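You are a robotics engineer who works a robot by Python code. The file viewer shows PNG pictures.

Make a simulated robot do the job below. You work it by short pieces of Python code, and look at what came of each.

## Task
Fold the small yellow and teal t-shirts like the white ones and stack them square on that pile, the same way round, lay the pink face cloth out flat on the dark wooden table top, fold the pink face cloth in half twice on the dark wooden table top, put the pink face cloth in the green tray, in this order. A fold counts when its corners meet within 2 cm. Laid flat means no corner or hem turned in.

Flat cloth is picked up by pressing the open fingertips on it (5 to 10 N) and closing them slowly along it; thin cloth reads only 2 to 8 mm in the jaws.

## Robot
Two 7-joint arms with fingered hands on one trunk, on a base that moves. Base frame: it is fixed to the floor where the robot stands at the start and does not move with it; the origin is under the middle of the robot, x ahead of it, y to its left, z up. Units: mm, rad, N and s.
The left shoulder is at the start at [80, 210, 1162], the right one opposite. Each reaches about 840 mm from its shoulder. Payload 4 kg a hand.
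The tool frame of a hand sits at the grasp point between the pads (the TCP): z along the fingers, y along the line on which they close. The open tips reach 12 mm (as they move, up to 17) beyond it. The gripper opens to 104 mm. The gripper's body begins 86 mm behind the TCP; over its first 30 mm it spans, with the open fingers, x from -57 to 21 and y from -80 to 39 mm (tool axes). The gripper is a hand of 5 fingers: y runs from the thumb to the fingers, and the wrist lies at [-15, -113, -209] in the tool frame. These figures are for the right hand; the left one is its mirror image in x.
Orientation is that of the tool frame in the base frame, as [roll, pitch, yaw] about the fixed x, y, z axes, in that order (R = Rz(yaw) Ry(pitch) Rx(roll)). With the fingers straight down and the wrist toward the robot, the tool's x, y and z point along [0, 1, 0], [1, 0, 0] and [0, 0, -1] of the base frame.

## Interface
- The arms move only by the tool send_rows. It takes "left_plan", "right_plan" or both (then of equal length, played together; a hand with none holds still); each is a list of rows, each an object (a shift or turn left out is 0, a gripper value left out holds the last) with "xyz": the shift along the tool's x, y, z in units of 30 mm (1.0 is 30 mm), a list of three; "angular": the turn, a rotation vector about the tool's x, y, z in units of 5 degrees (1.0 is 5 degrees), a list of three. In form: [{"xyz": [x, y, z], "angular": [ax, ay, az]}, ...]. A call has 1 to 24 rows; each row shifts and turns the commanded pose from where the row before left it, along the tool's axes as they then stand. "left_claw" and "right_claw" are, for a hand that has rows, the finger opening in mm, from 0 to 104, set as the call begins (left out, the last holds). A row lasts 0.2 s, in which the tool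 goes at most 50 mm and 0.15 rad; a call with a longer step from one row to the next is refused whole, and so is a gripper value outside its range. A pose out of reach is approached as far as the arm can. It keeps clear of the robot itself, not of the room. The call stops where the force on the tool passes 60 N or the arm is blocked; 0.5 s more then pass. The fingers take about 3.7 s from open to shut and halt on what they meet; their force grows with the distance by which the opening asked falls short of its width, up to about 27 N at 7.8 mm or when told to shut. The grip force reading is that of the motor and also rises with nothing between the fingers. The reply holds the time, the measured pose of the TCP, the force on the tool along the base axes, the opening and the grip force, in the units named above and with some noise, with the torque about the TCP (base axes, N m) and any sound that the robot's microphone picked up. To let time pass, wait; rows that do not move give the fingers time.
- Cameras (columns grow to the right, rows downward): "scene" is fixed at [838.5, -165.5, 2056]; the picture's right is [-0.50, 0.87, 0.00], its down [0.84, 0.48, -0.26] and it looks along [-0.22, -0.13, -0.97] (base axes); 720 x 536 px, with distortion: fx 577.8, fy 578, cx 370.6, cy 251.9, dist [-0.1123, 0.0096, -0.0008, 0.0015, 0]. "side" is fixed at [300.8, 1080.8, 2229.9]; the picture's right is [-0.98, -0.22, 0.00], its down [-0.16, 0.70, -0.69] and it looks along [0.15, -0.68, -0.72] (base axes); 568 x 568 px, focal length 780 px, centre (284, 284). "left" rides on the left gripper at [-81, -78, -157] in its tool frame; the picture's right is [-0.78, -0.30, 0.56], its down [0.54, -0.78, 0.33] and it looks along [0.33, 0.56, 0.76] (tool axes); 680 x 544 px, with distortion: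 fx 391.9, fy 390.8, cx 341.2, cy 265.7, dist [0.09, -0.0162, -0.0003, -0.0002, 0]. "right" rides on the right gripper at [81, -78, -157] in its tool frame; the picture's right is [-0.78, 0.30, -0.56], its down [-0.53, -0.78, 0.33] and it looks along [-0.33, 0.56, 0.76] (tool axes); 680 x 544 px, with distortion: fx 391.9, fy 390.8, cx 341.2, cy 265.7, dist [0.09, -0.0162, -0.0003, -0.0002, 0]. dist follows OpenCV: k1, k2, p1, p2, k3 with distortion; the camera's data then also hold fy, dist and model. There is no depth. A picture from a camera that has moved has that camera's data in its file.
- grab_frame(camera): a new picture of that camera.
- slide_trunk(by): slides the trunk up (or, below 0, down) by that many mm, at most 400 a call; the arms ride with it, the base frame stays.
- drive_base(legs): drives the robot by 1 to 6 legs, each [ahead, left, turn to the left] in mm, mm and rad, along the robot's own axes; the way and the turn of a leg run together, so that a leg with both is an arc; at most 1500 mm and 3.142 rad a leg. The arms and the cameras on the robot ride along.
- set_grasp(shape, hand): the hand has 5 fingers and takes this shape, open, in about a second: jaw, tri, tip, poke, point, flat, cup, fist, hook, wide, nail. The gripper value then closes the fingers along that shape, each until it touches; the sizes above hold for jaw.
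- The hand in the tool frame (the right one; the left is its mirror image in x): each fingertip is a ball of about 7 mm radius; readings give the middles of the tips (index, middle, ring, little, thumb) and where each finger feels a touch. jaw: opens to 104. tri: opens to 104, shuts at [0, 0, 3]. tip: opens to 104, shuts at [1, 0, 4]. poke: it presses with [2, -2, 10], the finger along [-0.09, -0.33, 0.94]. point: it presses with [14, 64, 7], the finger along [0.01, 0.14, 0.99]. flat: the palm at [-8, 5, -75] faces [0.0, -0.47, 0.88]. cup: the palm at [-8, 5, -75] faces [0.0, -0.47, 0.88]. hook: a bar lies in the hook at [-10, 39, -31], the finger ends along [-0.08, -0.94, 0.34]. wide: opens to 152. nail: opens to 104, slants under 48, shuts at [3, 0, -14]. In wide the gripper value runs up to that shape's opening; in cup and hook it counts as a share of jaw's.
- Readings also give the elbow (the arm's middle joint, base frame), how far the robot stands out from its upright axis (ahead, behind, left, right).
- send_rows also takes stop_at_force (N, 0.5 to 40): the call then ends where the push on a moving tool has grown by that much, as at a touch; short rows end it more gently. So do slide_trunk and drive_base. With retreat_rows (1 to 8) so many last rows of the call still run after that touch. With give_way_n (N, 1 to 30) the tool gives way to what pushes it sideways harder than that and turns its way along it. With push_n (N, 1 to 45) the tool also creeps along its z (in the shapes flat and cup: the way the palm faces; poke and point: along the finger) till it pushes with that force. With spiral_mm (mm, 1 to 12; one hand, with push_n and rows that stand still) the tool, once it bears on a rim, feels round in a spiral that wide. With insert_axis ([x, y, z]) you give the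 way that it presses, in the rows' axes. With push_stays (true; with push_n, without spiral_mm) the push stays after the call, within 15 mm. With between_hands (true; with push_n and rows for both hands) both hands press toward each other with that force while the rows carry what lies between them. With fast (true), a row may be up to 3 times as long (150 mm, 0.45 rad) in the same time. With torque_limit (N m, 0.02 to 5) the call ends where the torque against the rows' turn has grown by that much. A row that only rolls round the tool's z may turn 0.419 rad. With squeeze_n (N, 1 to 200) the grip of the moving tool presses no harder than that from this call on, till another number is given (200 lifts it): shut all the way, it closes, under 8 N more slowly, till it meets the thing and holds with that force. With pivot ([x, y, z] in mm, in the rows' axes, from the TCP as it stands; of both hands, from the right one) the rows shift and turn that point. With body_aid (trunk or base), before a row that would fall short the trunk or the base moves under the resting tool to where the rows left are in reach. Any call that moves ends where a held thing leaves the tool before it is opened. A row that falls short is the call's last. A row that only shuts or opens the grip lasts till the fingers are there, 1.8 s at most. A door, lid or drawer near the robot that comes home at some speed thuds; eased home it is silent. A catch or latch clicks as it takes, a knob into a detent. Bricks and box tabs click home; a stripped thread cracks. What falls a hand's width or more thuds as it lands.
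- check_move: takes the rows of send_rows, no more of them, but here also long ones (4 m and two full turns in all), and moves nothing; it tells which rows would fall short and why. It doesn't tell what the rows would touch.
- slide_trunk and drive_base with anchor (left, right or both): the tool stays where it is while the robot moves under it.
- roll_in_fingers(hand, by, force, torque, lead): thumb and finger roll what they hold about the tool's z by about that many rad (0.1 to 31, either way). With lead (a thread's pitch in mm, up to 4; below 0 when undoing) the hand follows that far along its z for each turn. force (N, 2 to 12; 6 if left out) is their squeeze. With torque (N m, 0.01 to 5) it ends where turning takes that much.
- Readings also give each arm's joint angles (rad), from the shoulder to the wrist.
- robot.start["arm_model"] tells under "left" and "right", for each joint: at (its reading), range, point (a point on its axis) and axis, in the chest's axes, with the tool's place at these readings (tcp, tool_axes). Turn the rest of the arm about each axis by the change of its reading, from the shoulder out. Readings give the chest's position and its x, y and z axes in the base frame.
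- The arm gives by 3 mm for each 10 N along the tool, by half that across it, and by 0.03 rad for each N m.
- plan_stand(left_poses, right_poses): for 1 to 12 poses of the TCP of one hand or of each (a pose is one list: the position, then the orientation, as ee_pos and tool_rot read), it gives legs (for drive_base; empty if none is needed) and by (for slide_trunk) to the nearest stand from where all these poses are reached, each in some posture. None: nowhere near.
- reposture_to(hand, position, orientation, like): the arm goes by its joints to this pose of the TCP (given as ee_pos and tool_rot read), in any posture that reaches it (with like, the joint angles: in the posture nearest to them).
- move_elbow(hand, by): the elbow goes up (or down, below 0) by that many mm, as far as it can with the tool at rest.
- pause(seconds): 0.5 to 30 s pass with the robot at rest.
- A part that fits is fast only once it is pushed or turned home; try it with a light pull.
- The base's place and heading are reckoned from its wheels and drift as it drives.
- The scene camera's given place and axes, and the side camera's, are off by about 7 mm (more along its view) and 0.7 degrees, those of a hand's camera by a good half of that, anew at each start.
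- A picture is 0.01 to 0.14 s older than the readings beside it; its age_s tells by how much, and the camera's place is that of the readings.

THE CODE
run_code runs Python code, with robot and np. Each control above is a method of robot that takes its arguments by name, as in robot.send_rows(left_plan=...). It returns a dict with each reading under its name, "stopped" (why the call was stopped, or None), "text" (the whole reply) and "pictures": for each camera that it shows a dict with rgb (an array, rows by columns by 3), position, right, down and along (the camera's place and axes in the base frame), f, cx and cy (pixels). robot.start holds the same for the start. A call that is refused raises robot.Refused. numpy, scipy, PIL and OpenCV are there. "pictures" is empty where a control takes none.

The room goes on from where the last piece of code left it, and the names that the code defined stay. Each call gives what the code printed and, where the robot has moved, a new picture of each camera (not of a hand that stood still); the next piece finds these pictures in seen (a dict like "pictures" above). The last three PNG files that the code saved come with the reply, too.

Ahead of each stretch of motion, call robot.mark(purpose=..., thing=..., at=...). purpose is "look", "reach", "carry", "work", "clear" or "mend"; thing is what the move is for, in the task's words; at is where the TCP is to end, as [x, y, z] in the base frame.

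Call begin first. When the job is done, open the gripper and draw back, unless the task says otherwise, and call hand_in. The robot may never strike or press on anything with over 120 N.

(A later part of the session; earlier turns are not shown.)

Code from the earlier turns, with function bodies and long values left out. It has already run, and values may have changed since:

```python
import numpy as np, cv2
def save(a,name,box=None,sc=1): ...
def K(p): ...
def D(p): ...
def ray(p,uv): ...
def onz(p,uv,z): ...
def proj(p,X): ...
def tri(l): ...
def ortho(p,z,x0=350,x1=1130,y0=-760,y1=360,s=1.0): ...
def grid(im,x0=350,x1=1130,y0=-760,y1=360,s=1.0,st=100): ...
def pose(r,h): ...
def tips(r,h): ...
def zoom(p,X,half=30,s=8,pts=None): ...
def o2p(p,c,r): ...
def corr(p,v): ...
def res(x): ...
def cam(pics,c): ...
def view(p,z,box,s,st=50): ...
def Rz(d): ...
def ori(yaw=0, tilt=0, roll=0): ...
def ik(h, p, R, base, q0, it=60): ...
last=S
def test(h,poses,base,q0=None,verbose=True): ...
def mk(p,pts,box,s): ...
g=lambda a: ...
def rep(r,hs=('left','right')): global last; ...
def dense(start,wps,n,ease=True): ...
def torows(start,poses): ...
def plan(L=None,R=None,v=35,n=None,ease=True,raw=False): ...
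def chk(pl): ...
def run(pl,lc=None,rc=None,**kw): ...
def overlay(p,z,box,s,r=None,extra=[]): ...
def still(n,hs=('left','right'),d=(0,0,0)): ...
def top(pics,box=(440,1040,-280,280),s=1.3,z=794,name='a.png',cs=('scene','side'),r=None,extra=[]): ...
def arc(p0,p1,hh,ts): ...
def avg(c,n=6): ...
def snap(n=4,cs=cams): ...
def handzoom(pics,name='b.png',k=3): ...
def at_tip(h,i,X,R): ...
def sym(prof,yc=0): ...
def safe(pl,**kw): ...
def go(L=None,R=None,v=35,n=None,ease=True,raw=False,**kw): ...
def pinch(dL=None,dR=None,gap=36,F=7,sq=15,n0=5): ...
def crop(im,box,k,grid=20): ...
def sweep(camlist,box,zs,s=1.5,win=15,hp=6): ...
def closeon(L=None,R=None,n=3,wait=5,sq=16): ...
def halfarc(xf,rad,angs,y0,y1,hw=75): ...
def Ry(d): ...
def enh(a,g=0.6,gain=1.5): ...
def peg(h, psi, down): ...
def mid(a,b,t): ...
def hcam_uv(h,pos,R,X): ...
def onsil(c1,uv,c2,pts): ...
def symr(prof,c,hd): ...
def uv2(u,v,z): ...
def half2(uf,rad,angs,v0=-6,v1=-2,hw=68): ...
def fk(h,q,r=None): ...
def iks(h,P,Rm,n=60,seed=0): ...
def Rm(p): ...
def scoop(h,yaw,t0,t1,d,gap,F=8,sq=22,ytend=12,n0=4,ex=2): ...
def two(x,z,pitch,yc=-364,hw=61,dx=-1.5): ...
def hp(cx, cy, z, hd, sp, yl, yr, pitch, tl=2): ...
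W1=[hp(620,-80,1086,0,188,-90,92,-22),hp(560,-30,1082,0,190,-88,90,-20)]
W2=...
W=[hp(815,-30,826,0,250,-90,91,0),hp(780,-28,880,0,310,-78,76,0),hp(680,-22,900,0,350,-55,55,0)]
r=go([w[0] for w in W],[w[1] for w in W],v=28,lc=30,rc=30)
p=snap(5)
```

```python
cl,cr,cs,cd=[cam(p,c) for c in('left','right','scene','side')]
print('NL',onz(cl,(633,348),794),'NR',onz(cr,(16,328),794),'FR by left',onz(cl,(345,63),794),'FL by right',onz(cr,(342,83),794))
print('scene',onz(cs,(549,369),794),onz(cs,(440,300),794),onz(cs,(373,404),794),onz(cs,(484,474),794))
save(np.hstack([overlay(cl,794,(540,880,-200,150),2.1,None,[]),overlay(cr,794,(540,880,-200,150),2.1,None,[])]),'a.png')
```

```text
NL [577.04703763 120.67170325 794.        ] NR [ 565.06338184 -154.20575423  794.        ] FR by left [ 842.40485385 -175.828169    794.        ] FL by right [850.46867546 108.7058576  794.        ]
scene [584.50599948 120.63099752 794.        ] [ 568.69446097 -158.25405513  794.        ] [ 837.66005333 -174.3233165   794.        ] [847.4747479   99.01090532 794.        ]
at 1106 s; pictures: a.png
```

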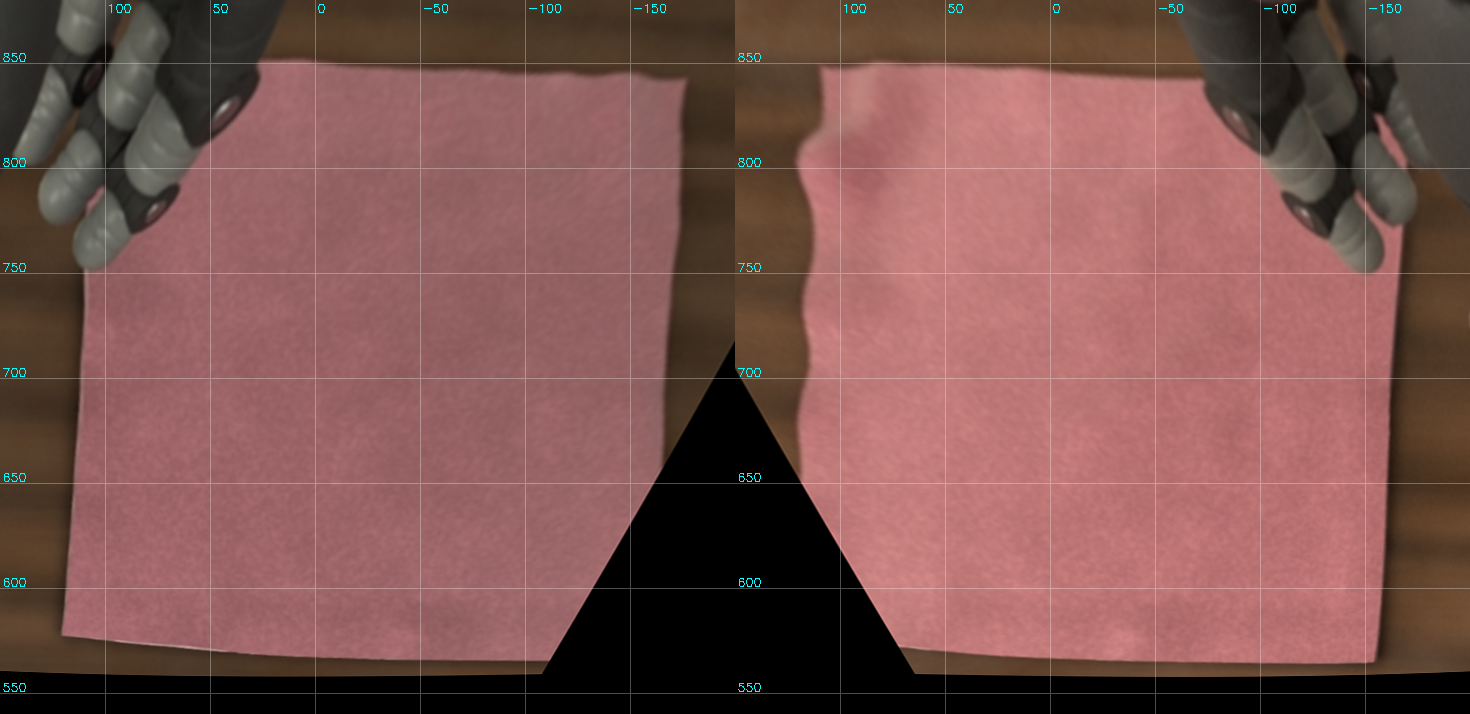

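```python
robot.mark(purpose='reach',thing='pink face cloth near corners',at=[599,97,806])
L=[([625,125,875],ori(-40,2)),([600,99,836],ori(-24,2)),([599,97,809],ori(-23,2))]
R=[([620,-165,875],ori(36,2)),([590,-134,836],ori(17,2)),([589,-132,809],ori(16,2))]
r=go(L,R,v=24,lc=26,rc=26)
print(tips(r,'left').round(),tips(r,'right').round(),r['left_joint angles'])
L=[([630,92,850],ori(-23,2)),([710,86,890],ori(-21,4)),([790,81,850],ori(-19,8)),([809,80,815],ori(-19,10))]
R=[([620,-131,850],ori(16,2)),([700,-137,890],ori(14,4)),([780,-142,850],ori(12,8)),([798,-143,815],ori(12,10))]
print(robot.check_move(**plan(L,R,raw=True))['text'][:300])
```

```text
t 1109.1 stopped None base [212.9, -49.9, 0.006] chest 1271.7
  l [599.9, 97.4, 809.1] [178.  -0.  67.] F [-0.8, 0.1, 0.5] gap 25.5 gf 0.0 el [229.0, 15.0, 1017.0]
  r [590.2, -131.0, 808.5] [178.   0. 106.] F [1.5, -0.7, -0.4] gap 28.5 gf 0.1 el [281.0, -406.0, 1010.0]
  >> left joints allow a turn about the tool's z of: [3.84, -0.873] | right joints allow a turn about the tool's z of: [2.443, -0.873]
[[616.  84. 806.]
 [623. 100. 806.]
 [631. 115. 810.]
 [637. 128. 822.]
 [581. 106. 805.]] [[ 607. -120.  804.]
 [ 612. -136.  805.]
 [ 618. -152.  810.]
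 [ 624. -166.  822.]
 [ 571. -136.  805.]] [1.255, -0.511, -0.827, 1.859, 0.204, -1.093, -1.042]
every row is in reach
left fingertips at the last pose, as now bent (base frame): [[826.0, 68.0, 814.0], [832.0, 84.0, 814.0], [837.0, 100.0, 818.0], [842.0, 113.0, 830.0], [790.0, 87.0, 808.0]]
right fingertips at the last pose, as now bent (base frame): [[816.0, -133.0, 815.0], [820.0, -150.0, 815
at 1109 s; pictures: scene, right, left, side
```

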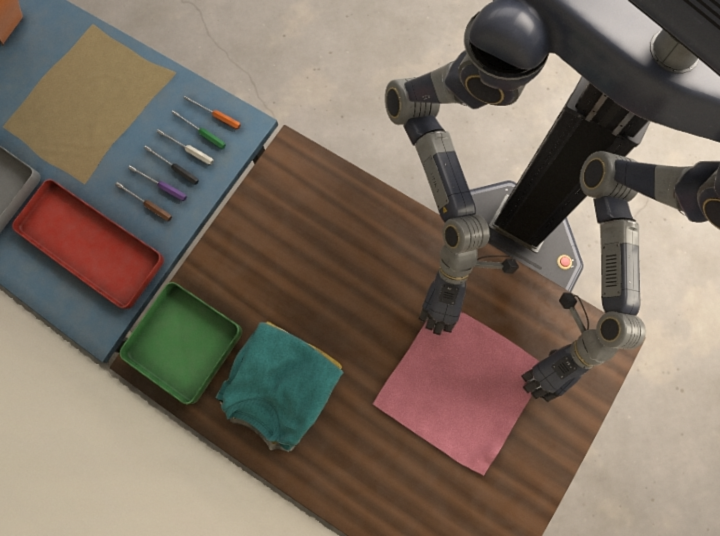

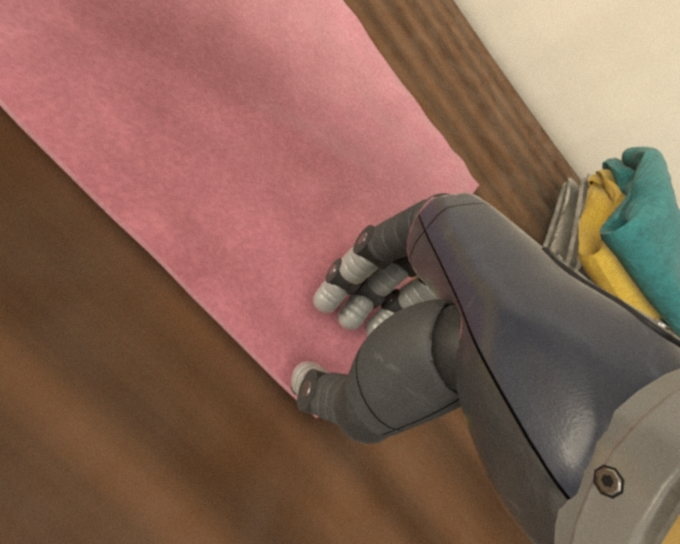

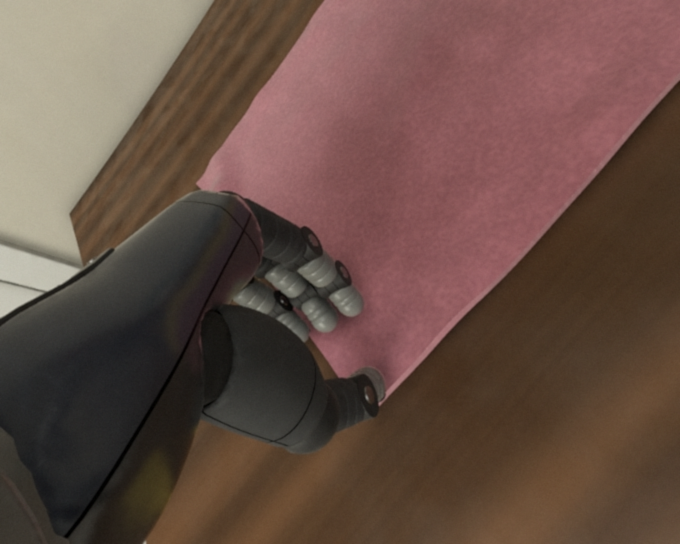

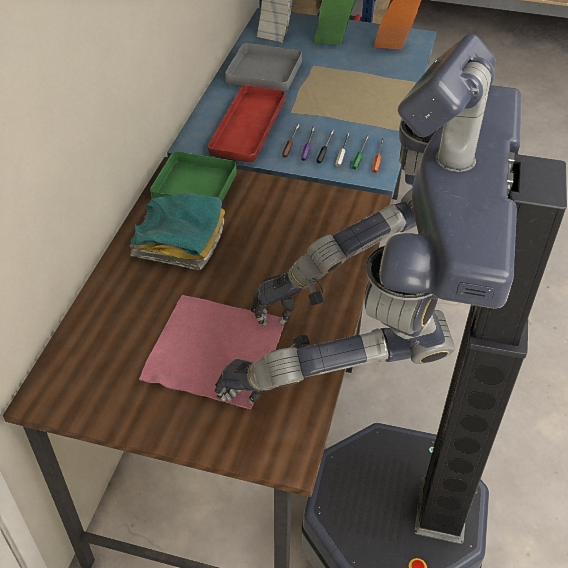

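```python
r=pinch(11,11,gap=27,F=7,sq=15,n0=4)
print(pose(last,'left')[0],pose(last,'right')[0])
p=snap(3)
top(p,box=(500,880,-230,170),s=1.9,z=795,name='a.png',r=last)
```

```text
t 1110.4 stopped None base [212.9, -49.9, 0.006] chest 1271.8
  l [600.5, 98.2, 804.6] [178.  -1.  67.] F [-1.4, 1.5, 5.7] gap 26.1 gf 0.1 el [229.0, 16.0, 1016.0]
  r [591.0, -130.7, 803.4] [178.   0. 106.] F [1.4, 0.5, 5.2] gap 21.0 gf 2.2 el [281.0, -405.0, 1010.0]
  >> left_mean force: [-0.98, 0.84, 3.9] | right_mean force: [1.4, -0.14, 3.27] | left joints allow a turn about the tool's z of: [3.84, -0.873] | right joints allow a turn about the tool's z of: [2.443, -0.873]
t 1112.6 stopped None base [212.9, -49.9, 0.006] chest 1271.7
  l [609.6, 93.7, 805.1] [178.  -1.  67.] F [-1.3, 1.6, 6.2] gap 0.0 gf 15.0 el [233.0, 22.0, 1012.0]
  r [600.1, -127.3, 803.1] [177.   0. 106.] F [-0.9, -0.7, 8.4] gap 9.0 gf 14.9 el [284.0, -397.0, 1005.0]
  >> left_mean force: [-2.04, 1.32, 6.75] | right_mean force: [-1.21, -0.68, 7.73] | left joints allow a turn about the tool's z of: [3.665, -0.873] | right joints allow a turn about the tool's z of: [2.269, -0.873]
left tips y [3.0, 4.2, -1.2, 1.9, -8.9]
right tips y [10.8, 9.9, 5.7, 8.1, -4.2]
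[609.6  93.7 805.1] [ 600.1 -127.3  803.1]
at 1113 s; pictures: scene, right, left, side, a.png
```

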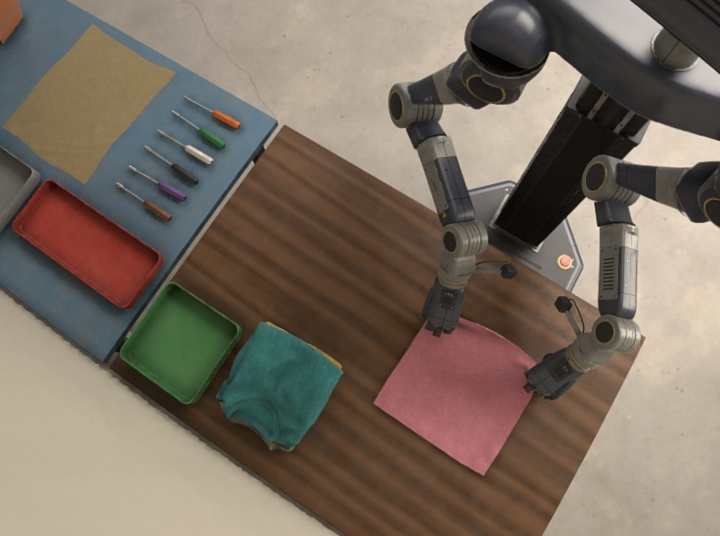

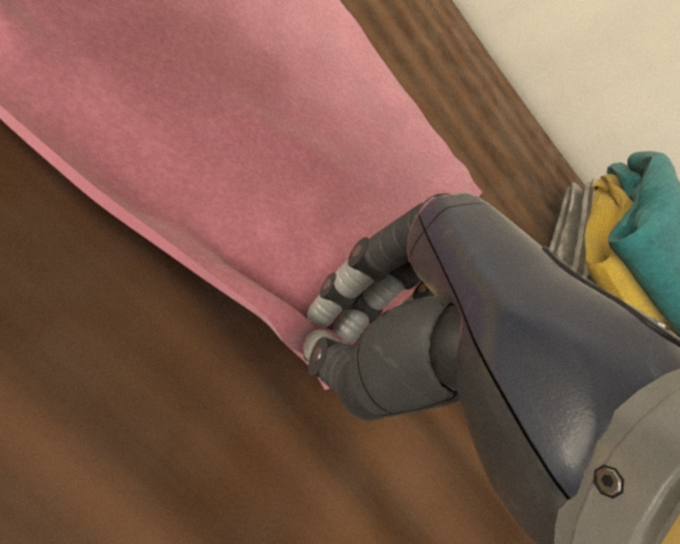

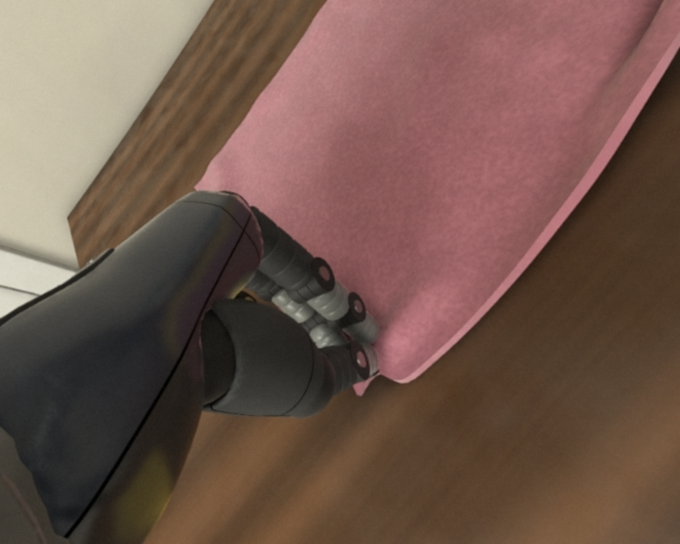

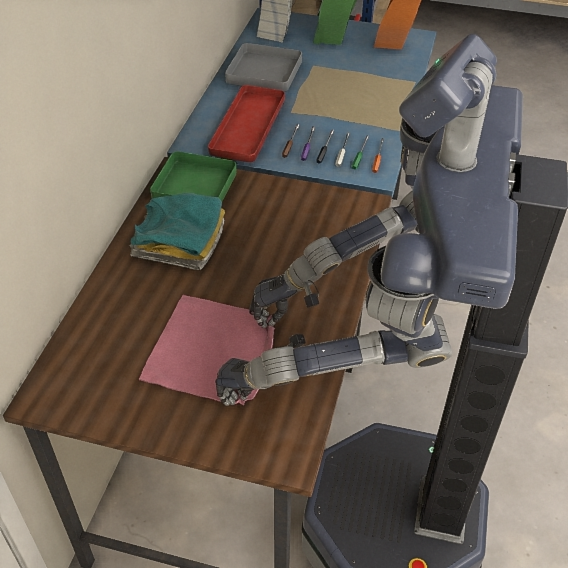

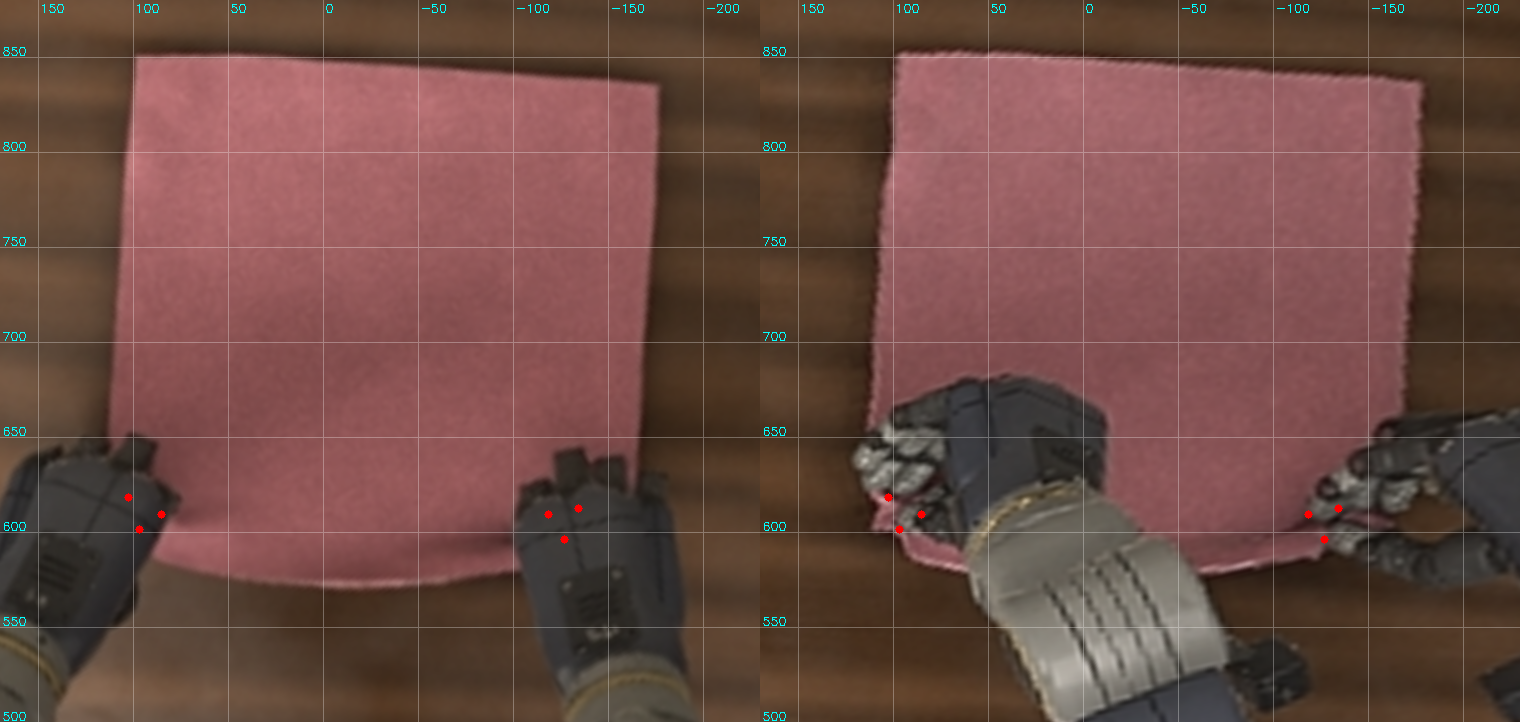

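```python
robot.mark(purpose='work',thing='pink face cloth first fold',at=[810,80,815])
ts=[0.12,0.25,0.38,0.5,0.62]
L=[(q,ori(-23+4*t,2+4*t)) for q,t in zip(arc([610,94,808],[810,80,812],90,ts),ts)]
R=[(q,ori(16-4*t,2+4*t)) for q,t in zip(arc([600,-128,808],[798,-145,812],90,ts),ts)]
r=go(L,R,v=20)
print([t[1] for t in r['left_fingertips']],[t[1] for t in r['right_fingertips']])
```

```text
t 1116.9 stopped None base [212.9, -49.9, 0.006] chest 1272.1
  l [748.4, 84.9, 890.9] [176.   1.  69.] F [-0.5, 0.2, 0.5] gap 0.0 gf 15.7 el [367.0, 250.0, 995.0]
  r [736.4, -141.0, 888.2] [176.  -0. 103.] F [1.7, 0.9, -1.4] gap 8.4 gf 14.7 el [387.0, -367.0, 1008.0]
  >> left joints allow a turn about the tool's z of: [2.967, -3.316] | right joints allow a turn about the tool's z of: [1.745, -3.316]
[3.0, 4.2, -1.2, 1.9, -7.8] [12.2, 9.9, 5.7, 8.1, -5.2]
at 1117 s; pictures: scene, right, left, side
```

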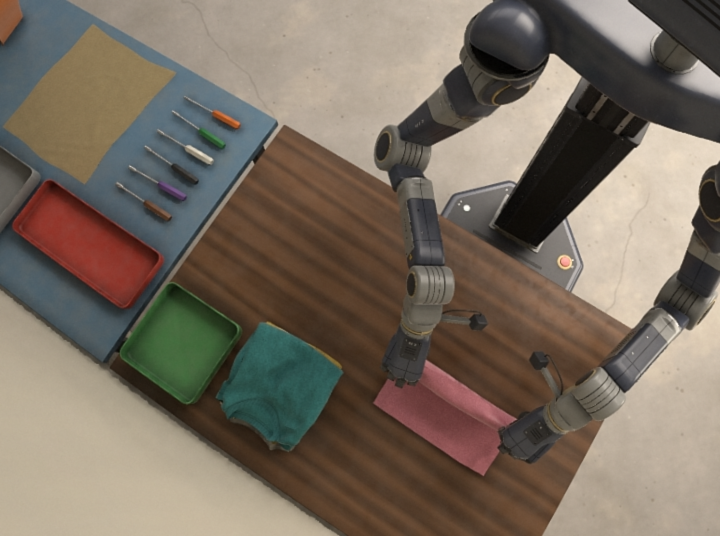

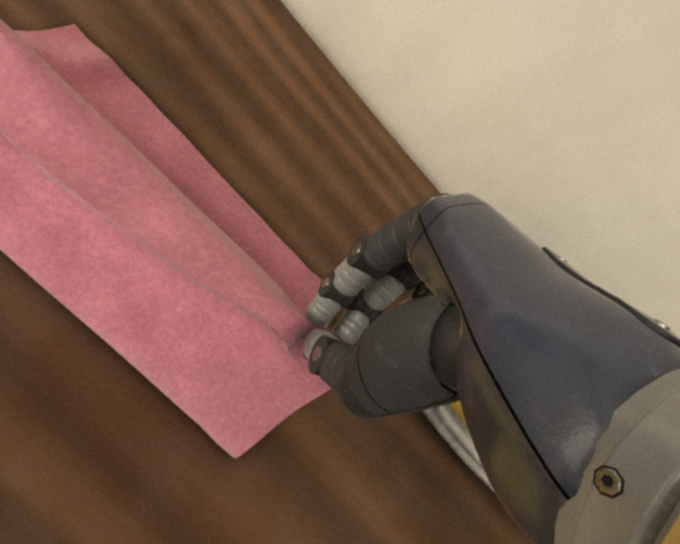

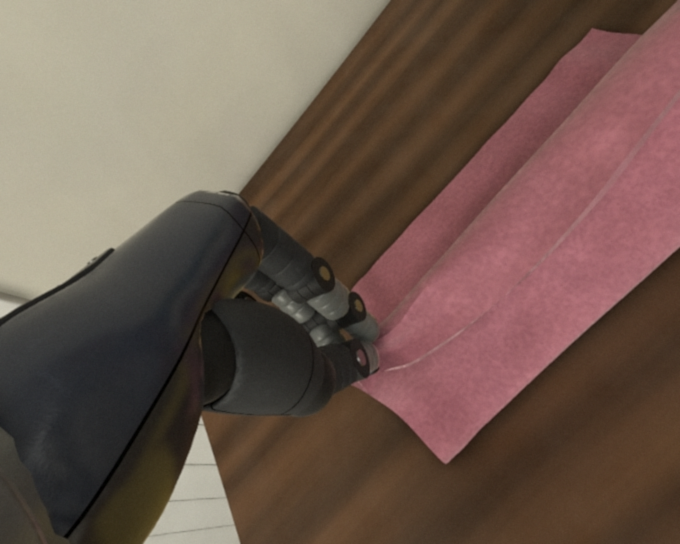

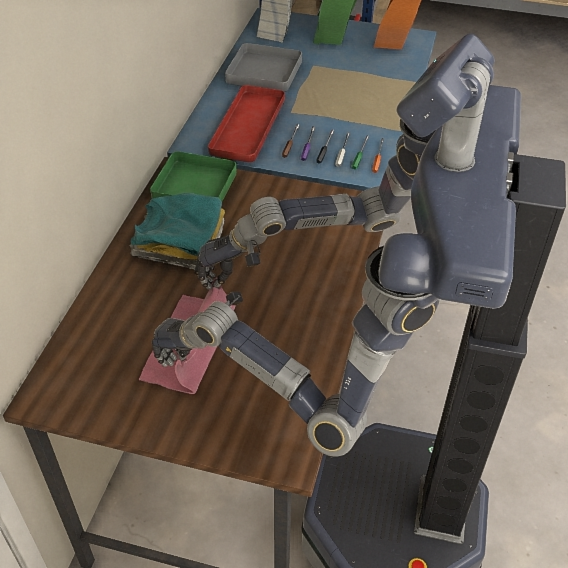

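```python
L=[([778,82,872],ori(-20,-4)),([800,81,845],ori(-19,-14)),([809,80,817],ori(-19,-22))]
R=[([766,-143,872],ori(13,-4)),([788,-144,845],ori(12,-14)),([797,-145,817],ori(12,-22))]
r=go(L,R,v=16)
p=snap(3)
top(p,box=(640,900,-230,170),s=1.9,z=800,name='a.png',r=last)
```

```text
t 1119.1 stopped None base [212.9, -49.9, 0.006] chest 1272.2
  l [809.3, 79.7, 818.0] [-158.    0.   71.] F [0.4, -0.6, 3.3] gap 0.0 gf 15.1 el [510.0, 222.0, 1075.0]
  r [797.0, -144.0, 817.4] [-158.    0.  102.] F [0.1, 0.6, 2.5] gap 7.8 gf 15.0 el [515.0, -320.0, 1079.0]
  >> left joints allow a turn about the tool's z of: [0.698, -1.222] | right joints allow a turn about the tool's z of: [1.047, -0.873]
at 1119 s; pictures: scene, right, left, side, a.png
```

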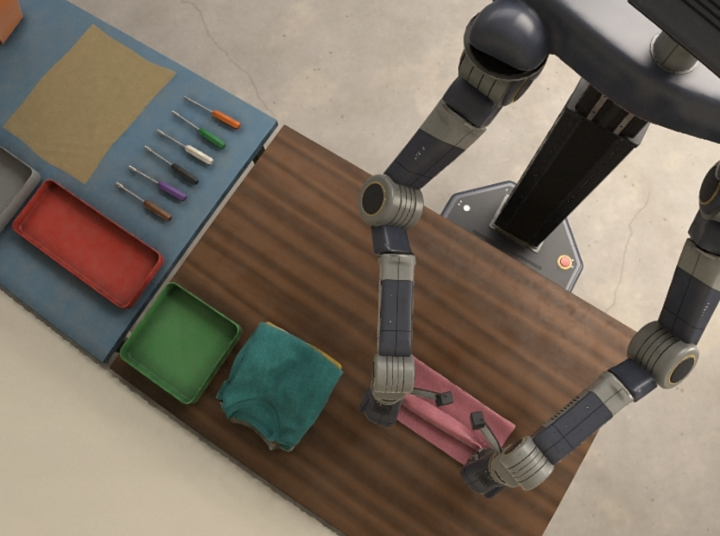

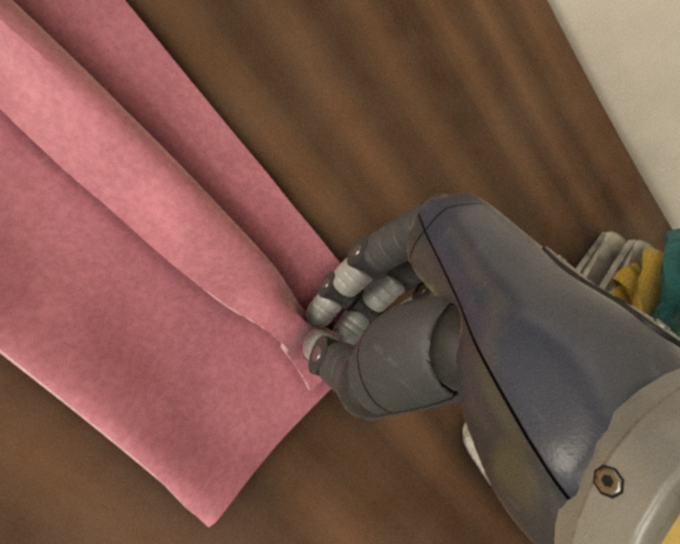

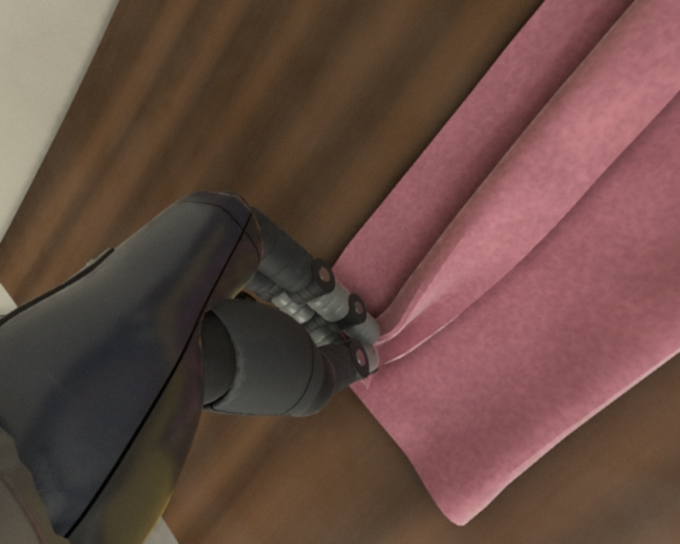

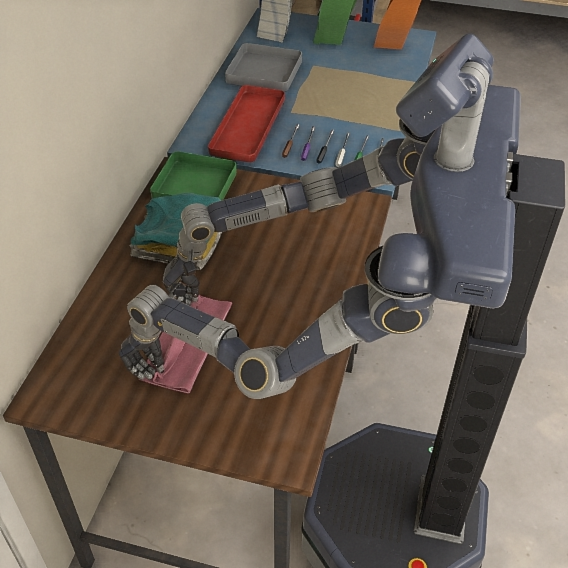

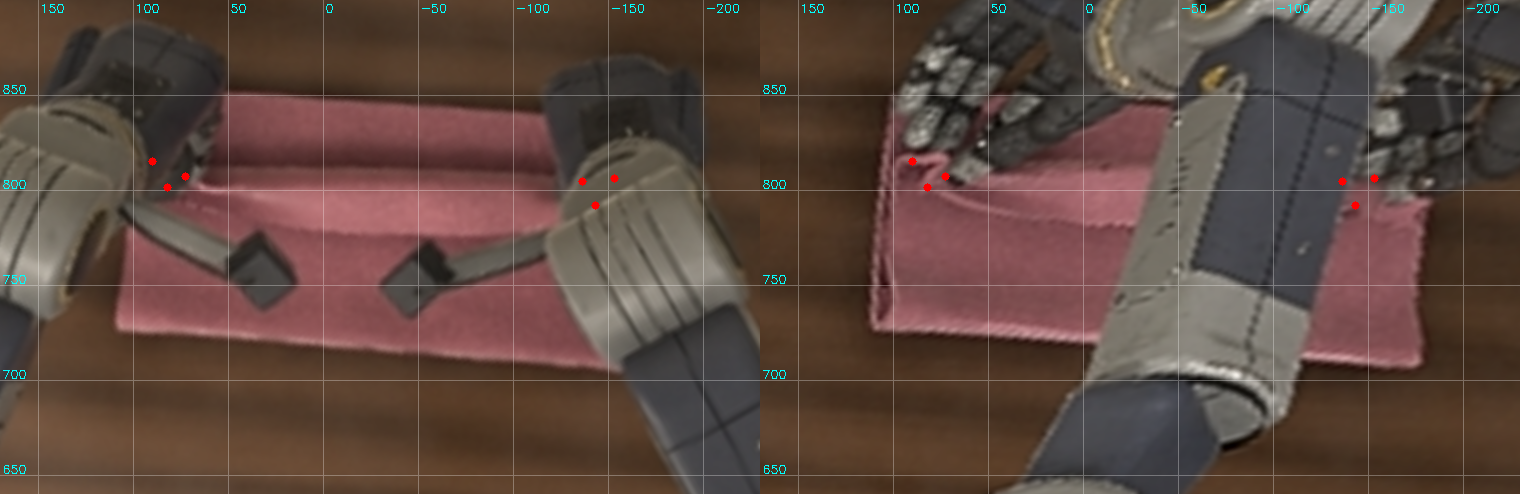

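```python
r=go([([802,81,816],ori(-19,-22))],[([797,-145,816],ori(12,-22))],v=6)
robot.mark(purpose='clear',thing='pink face cloth',at=[835,100,870])
r=go([([816,79,823],ori(-19,-12))],[([811,-145,823],ori(12,-12))],n=6,ease=False,lc=34,rc=34)
p=snap(2)
top(p,box=(640,900,-230,170),s=1.9,z=800,name='a.png',r=last)
```

```text
t 1119.8 stopped None base [212.9, -49.9, 0.006] chest 1272.1
  l [802.2, 80.7, 815.4] [-158.    0.   71.] F [1.6, -1.1, 3.5] gap 0.0 gf 15.4 el [504.0, 225.0, 1069.0]
  r [796.2, -145.0, 816.0] [-158.    0.  102.] F [2.7, 2.8, 1.5] gap 7.8 gf 14.4 el [514.0, -321.0, 1078.0]
  >> left joints allow a turn about the tool's z of: [0.698, -1.222] | right joints allow a turn about the tool's z of: [1.047, -0.873]
t 1122.0 stopped None base [212.9, -49.9, 0.006] chest 1272.9
  l [815.1, 79.9, 822.3] [-168.   -0.   71.] F [0.0, 0.2, -0.2] gap 35.7 gf 0.0 el [478.0, 239.0, 1051.0]
  r [811.7, -145.1, 822.1] [-167.    0.  102.] F [1.9, -0.1, -2.6] gap 34.8 gf 0.0 el [497.0, -338.0, 1067.0]
  >> left joints allow a turn about the tool's z of: [0.873, -1.396] | right joints allow a turn about the tool's z of: [1.222, -1.047]
at 1122 s; pictures: scene, right, left, side, a.png
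```

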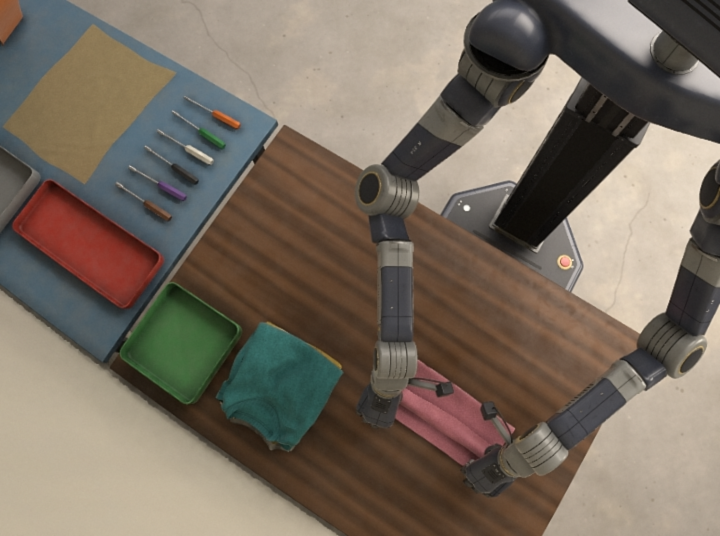

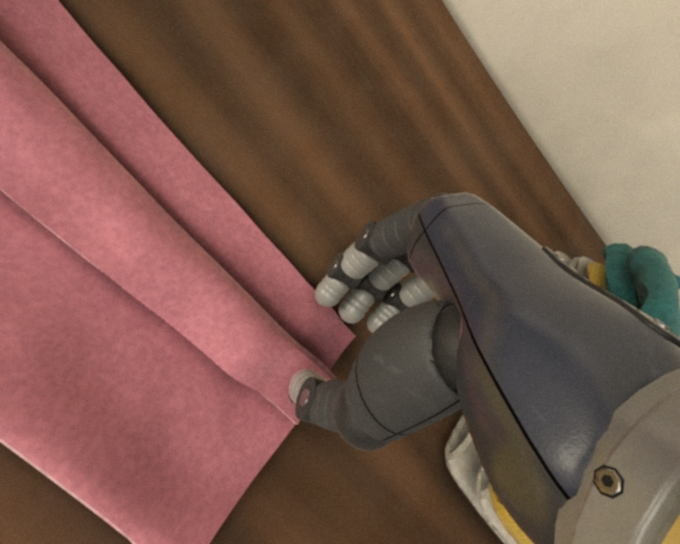

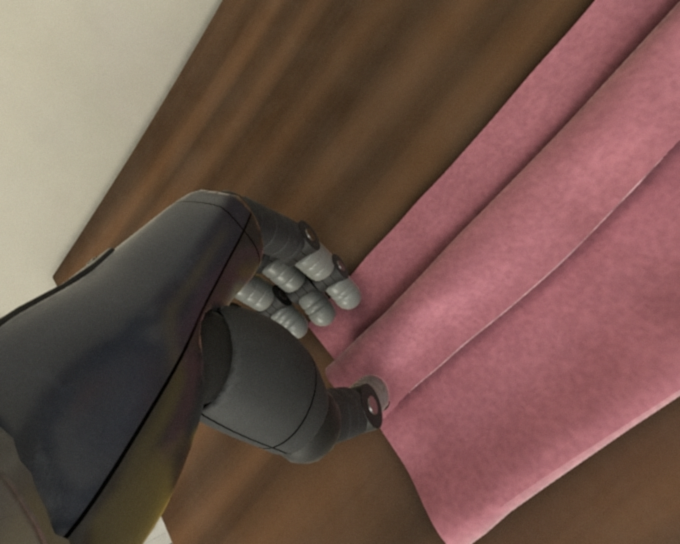

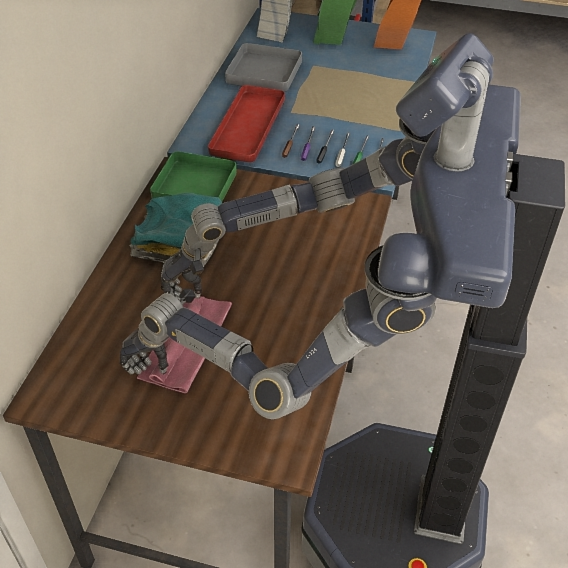

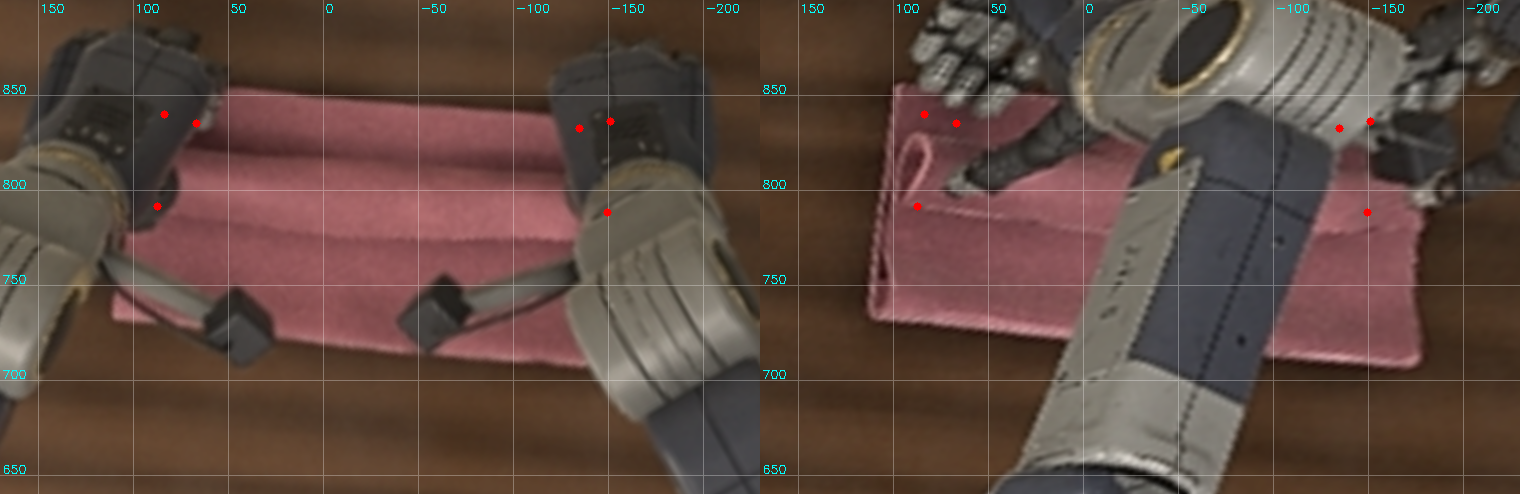

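```python
p=snap(3,('left','right'))
ex=[tips(last,'left')[4],tips(last,'right')[4]]; print(np.round(ex))
save(np.hstack([overlay(cam(p,'left'),800,(700,880,-20,130),4.5,None,ex),overlay(cam(p,'right'),800,(700,880,-200,-50),4.5,None,ex)]),'a.png')
```

```text
[[ 791.   87.  825.]
 [ 788. -150.  826.]]
at 1122 s; pictures: a.png
```

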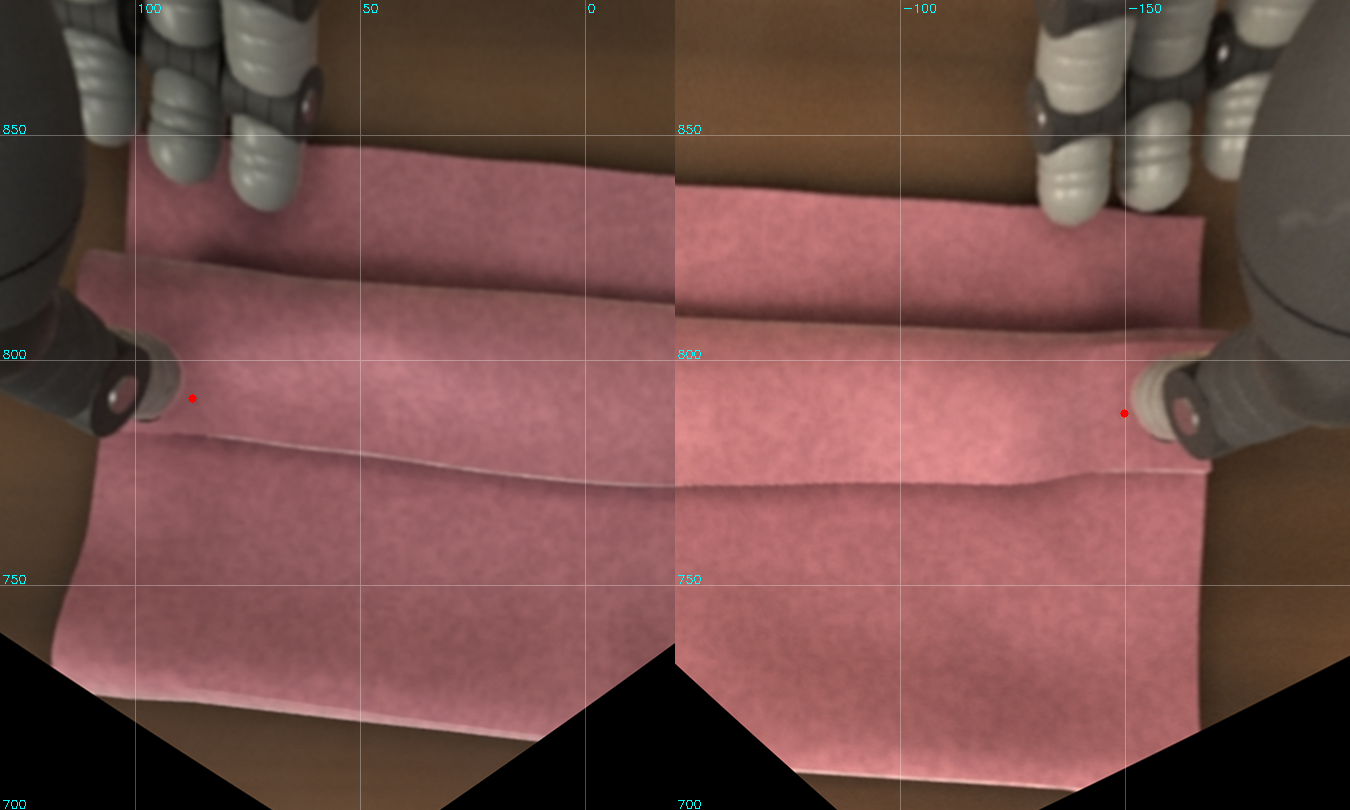

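```python
def thumb_at(h,X,R_):
    t=np.array(last[h+'_fingertips'][4],float); return (np.array(X,float)-R_@t,R_)
robot.mark(purpose='mend',thing='pink face cloth, turned-back hem',at=[860,50,816])
OL,OR_=ori(-18,16),ori(11,16)
L=[thumb_at('left',X,OL) for X in([778,66,820],[778,63,808],[790,62,806.5],[812,61,806.5])]
R=[thumb_at('right',X,OR_) for X in([772,-132,820],[771,-128,808],[783,-129,806.5],[804,-130,806.5])]
r=go(L,R,v=8)
print(tips(r,'left')[4],tips(r,'right')[4])
p=snap(2)
top(p,box=(640,900,-230,170),s=1.9,z=800,name='a.png',r=last)
```

```text
t 1125.7 stopped None base [212.9, -49.9, 0.006] chest 1272.6
  l [800.8, 67.8, 829.4] [173.  -0.  72.] F [0.4, 1.3, -1.4] gap 35.7 gf 0.1 el [395.0, 243.0, 1003.0]
  r [798.6, -136.5, 829.0] [173.   0. 101.] F [-0.2, 1.3, -1.2] gap 34.8 gf 0.0 el [418.0, -354.0, 1017.0]
  >> left joints allow a turn about the tool's z of: [1.745, -2.269] | right joints allow a turn about the tool's z of: [2.094, -1.92]
t 1129.2 stopped None base [212.9, -49.9, 0.006] chest 1272.6
  l [833.6, 53.9, 816.3] [164.  -0.  72.] F [-2.2, 1.2, 0.2] gap 33.3 gf 0.0 el [400.0, 235.0, 1002.0]
  r [826.0, -126.1, 815.9] [164.  -0. 101.] F [-0.3, 1.6, -0.4] gap 35.1 gf 0.2 el [413.0, -339.0, 1009.0]
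  >> left joints allow a turn about the tool's z of: [1.571, -2.269] | right joints allow a turn about the tool's z of: [2.094, -0.524]
[811.55614586  60.38599023 806.79103447] [ 803.48706536 -130.18191875  807.5378404 ]
at 1129 s; pictures: scene, right, left, side, a.png
```

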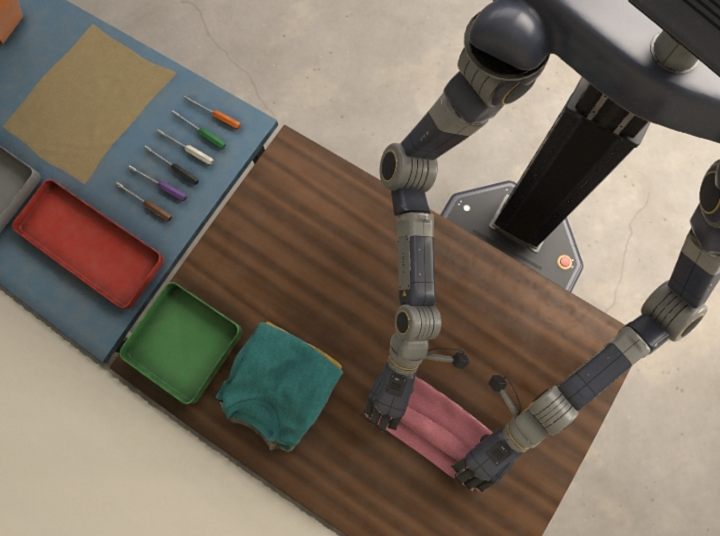

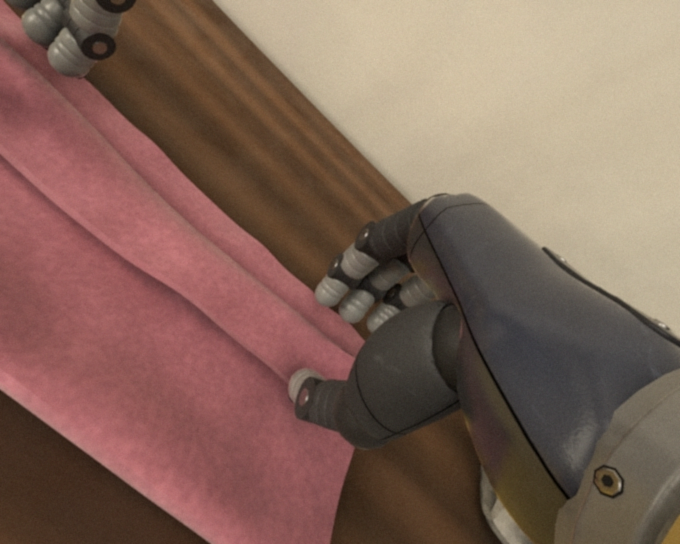

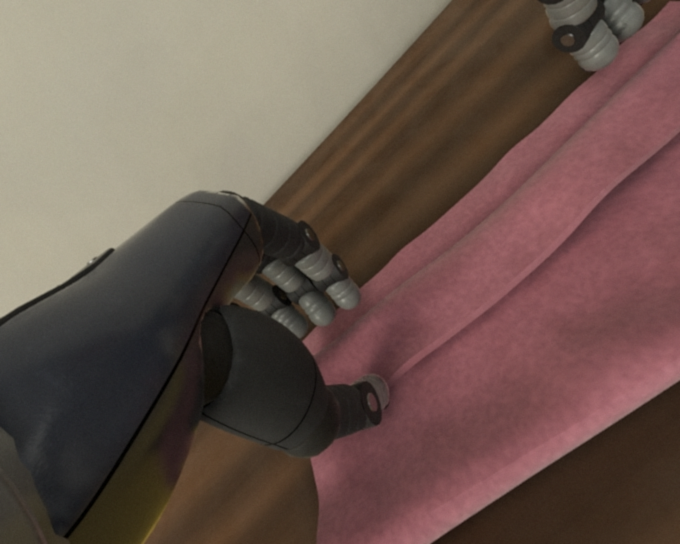

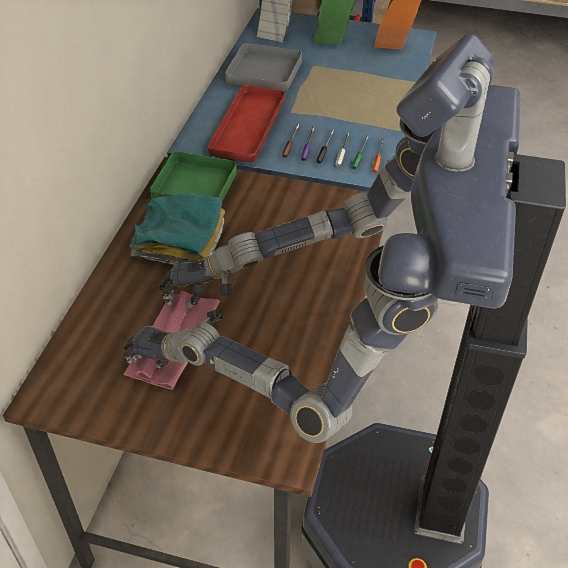

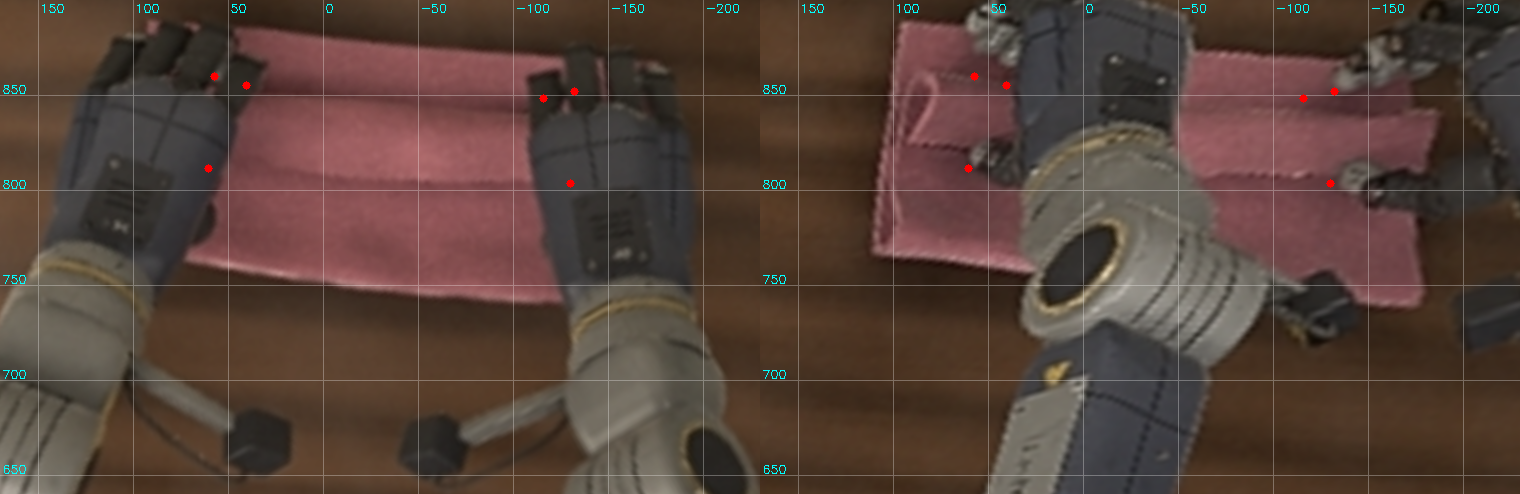

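```python
p=snap(6)
save(np.hstack([enh(crop(p['left']['rgb'],(290,300,470,470),4),1.0,1.3),enh(crop(p['right']['rgb'],(210,300,390,470),4),1.0,1.2)]),'a.png')
save(enh(crop(p['side']['rgb'],(115,330,205,400),12),1.0,1.15),'b.png')
```

```text
at 1129 s; pictures: a.png, b.png
```

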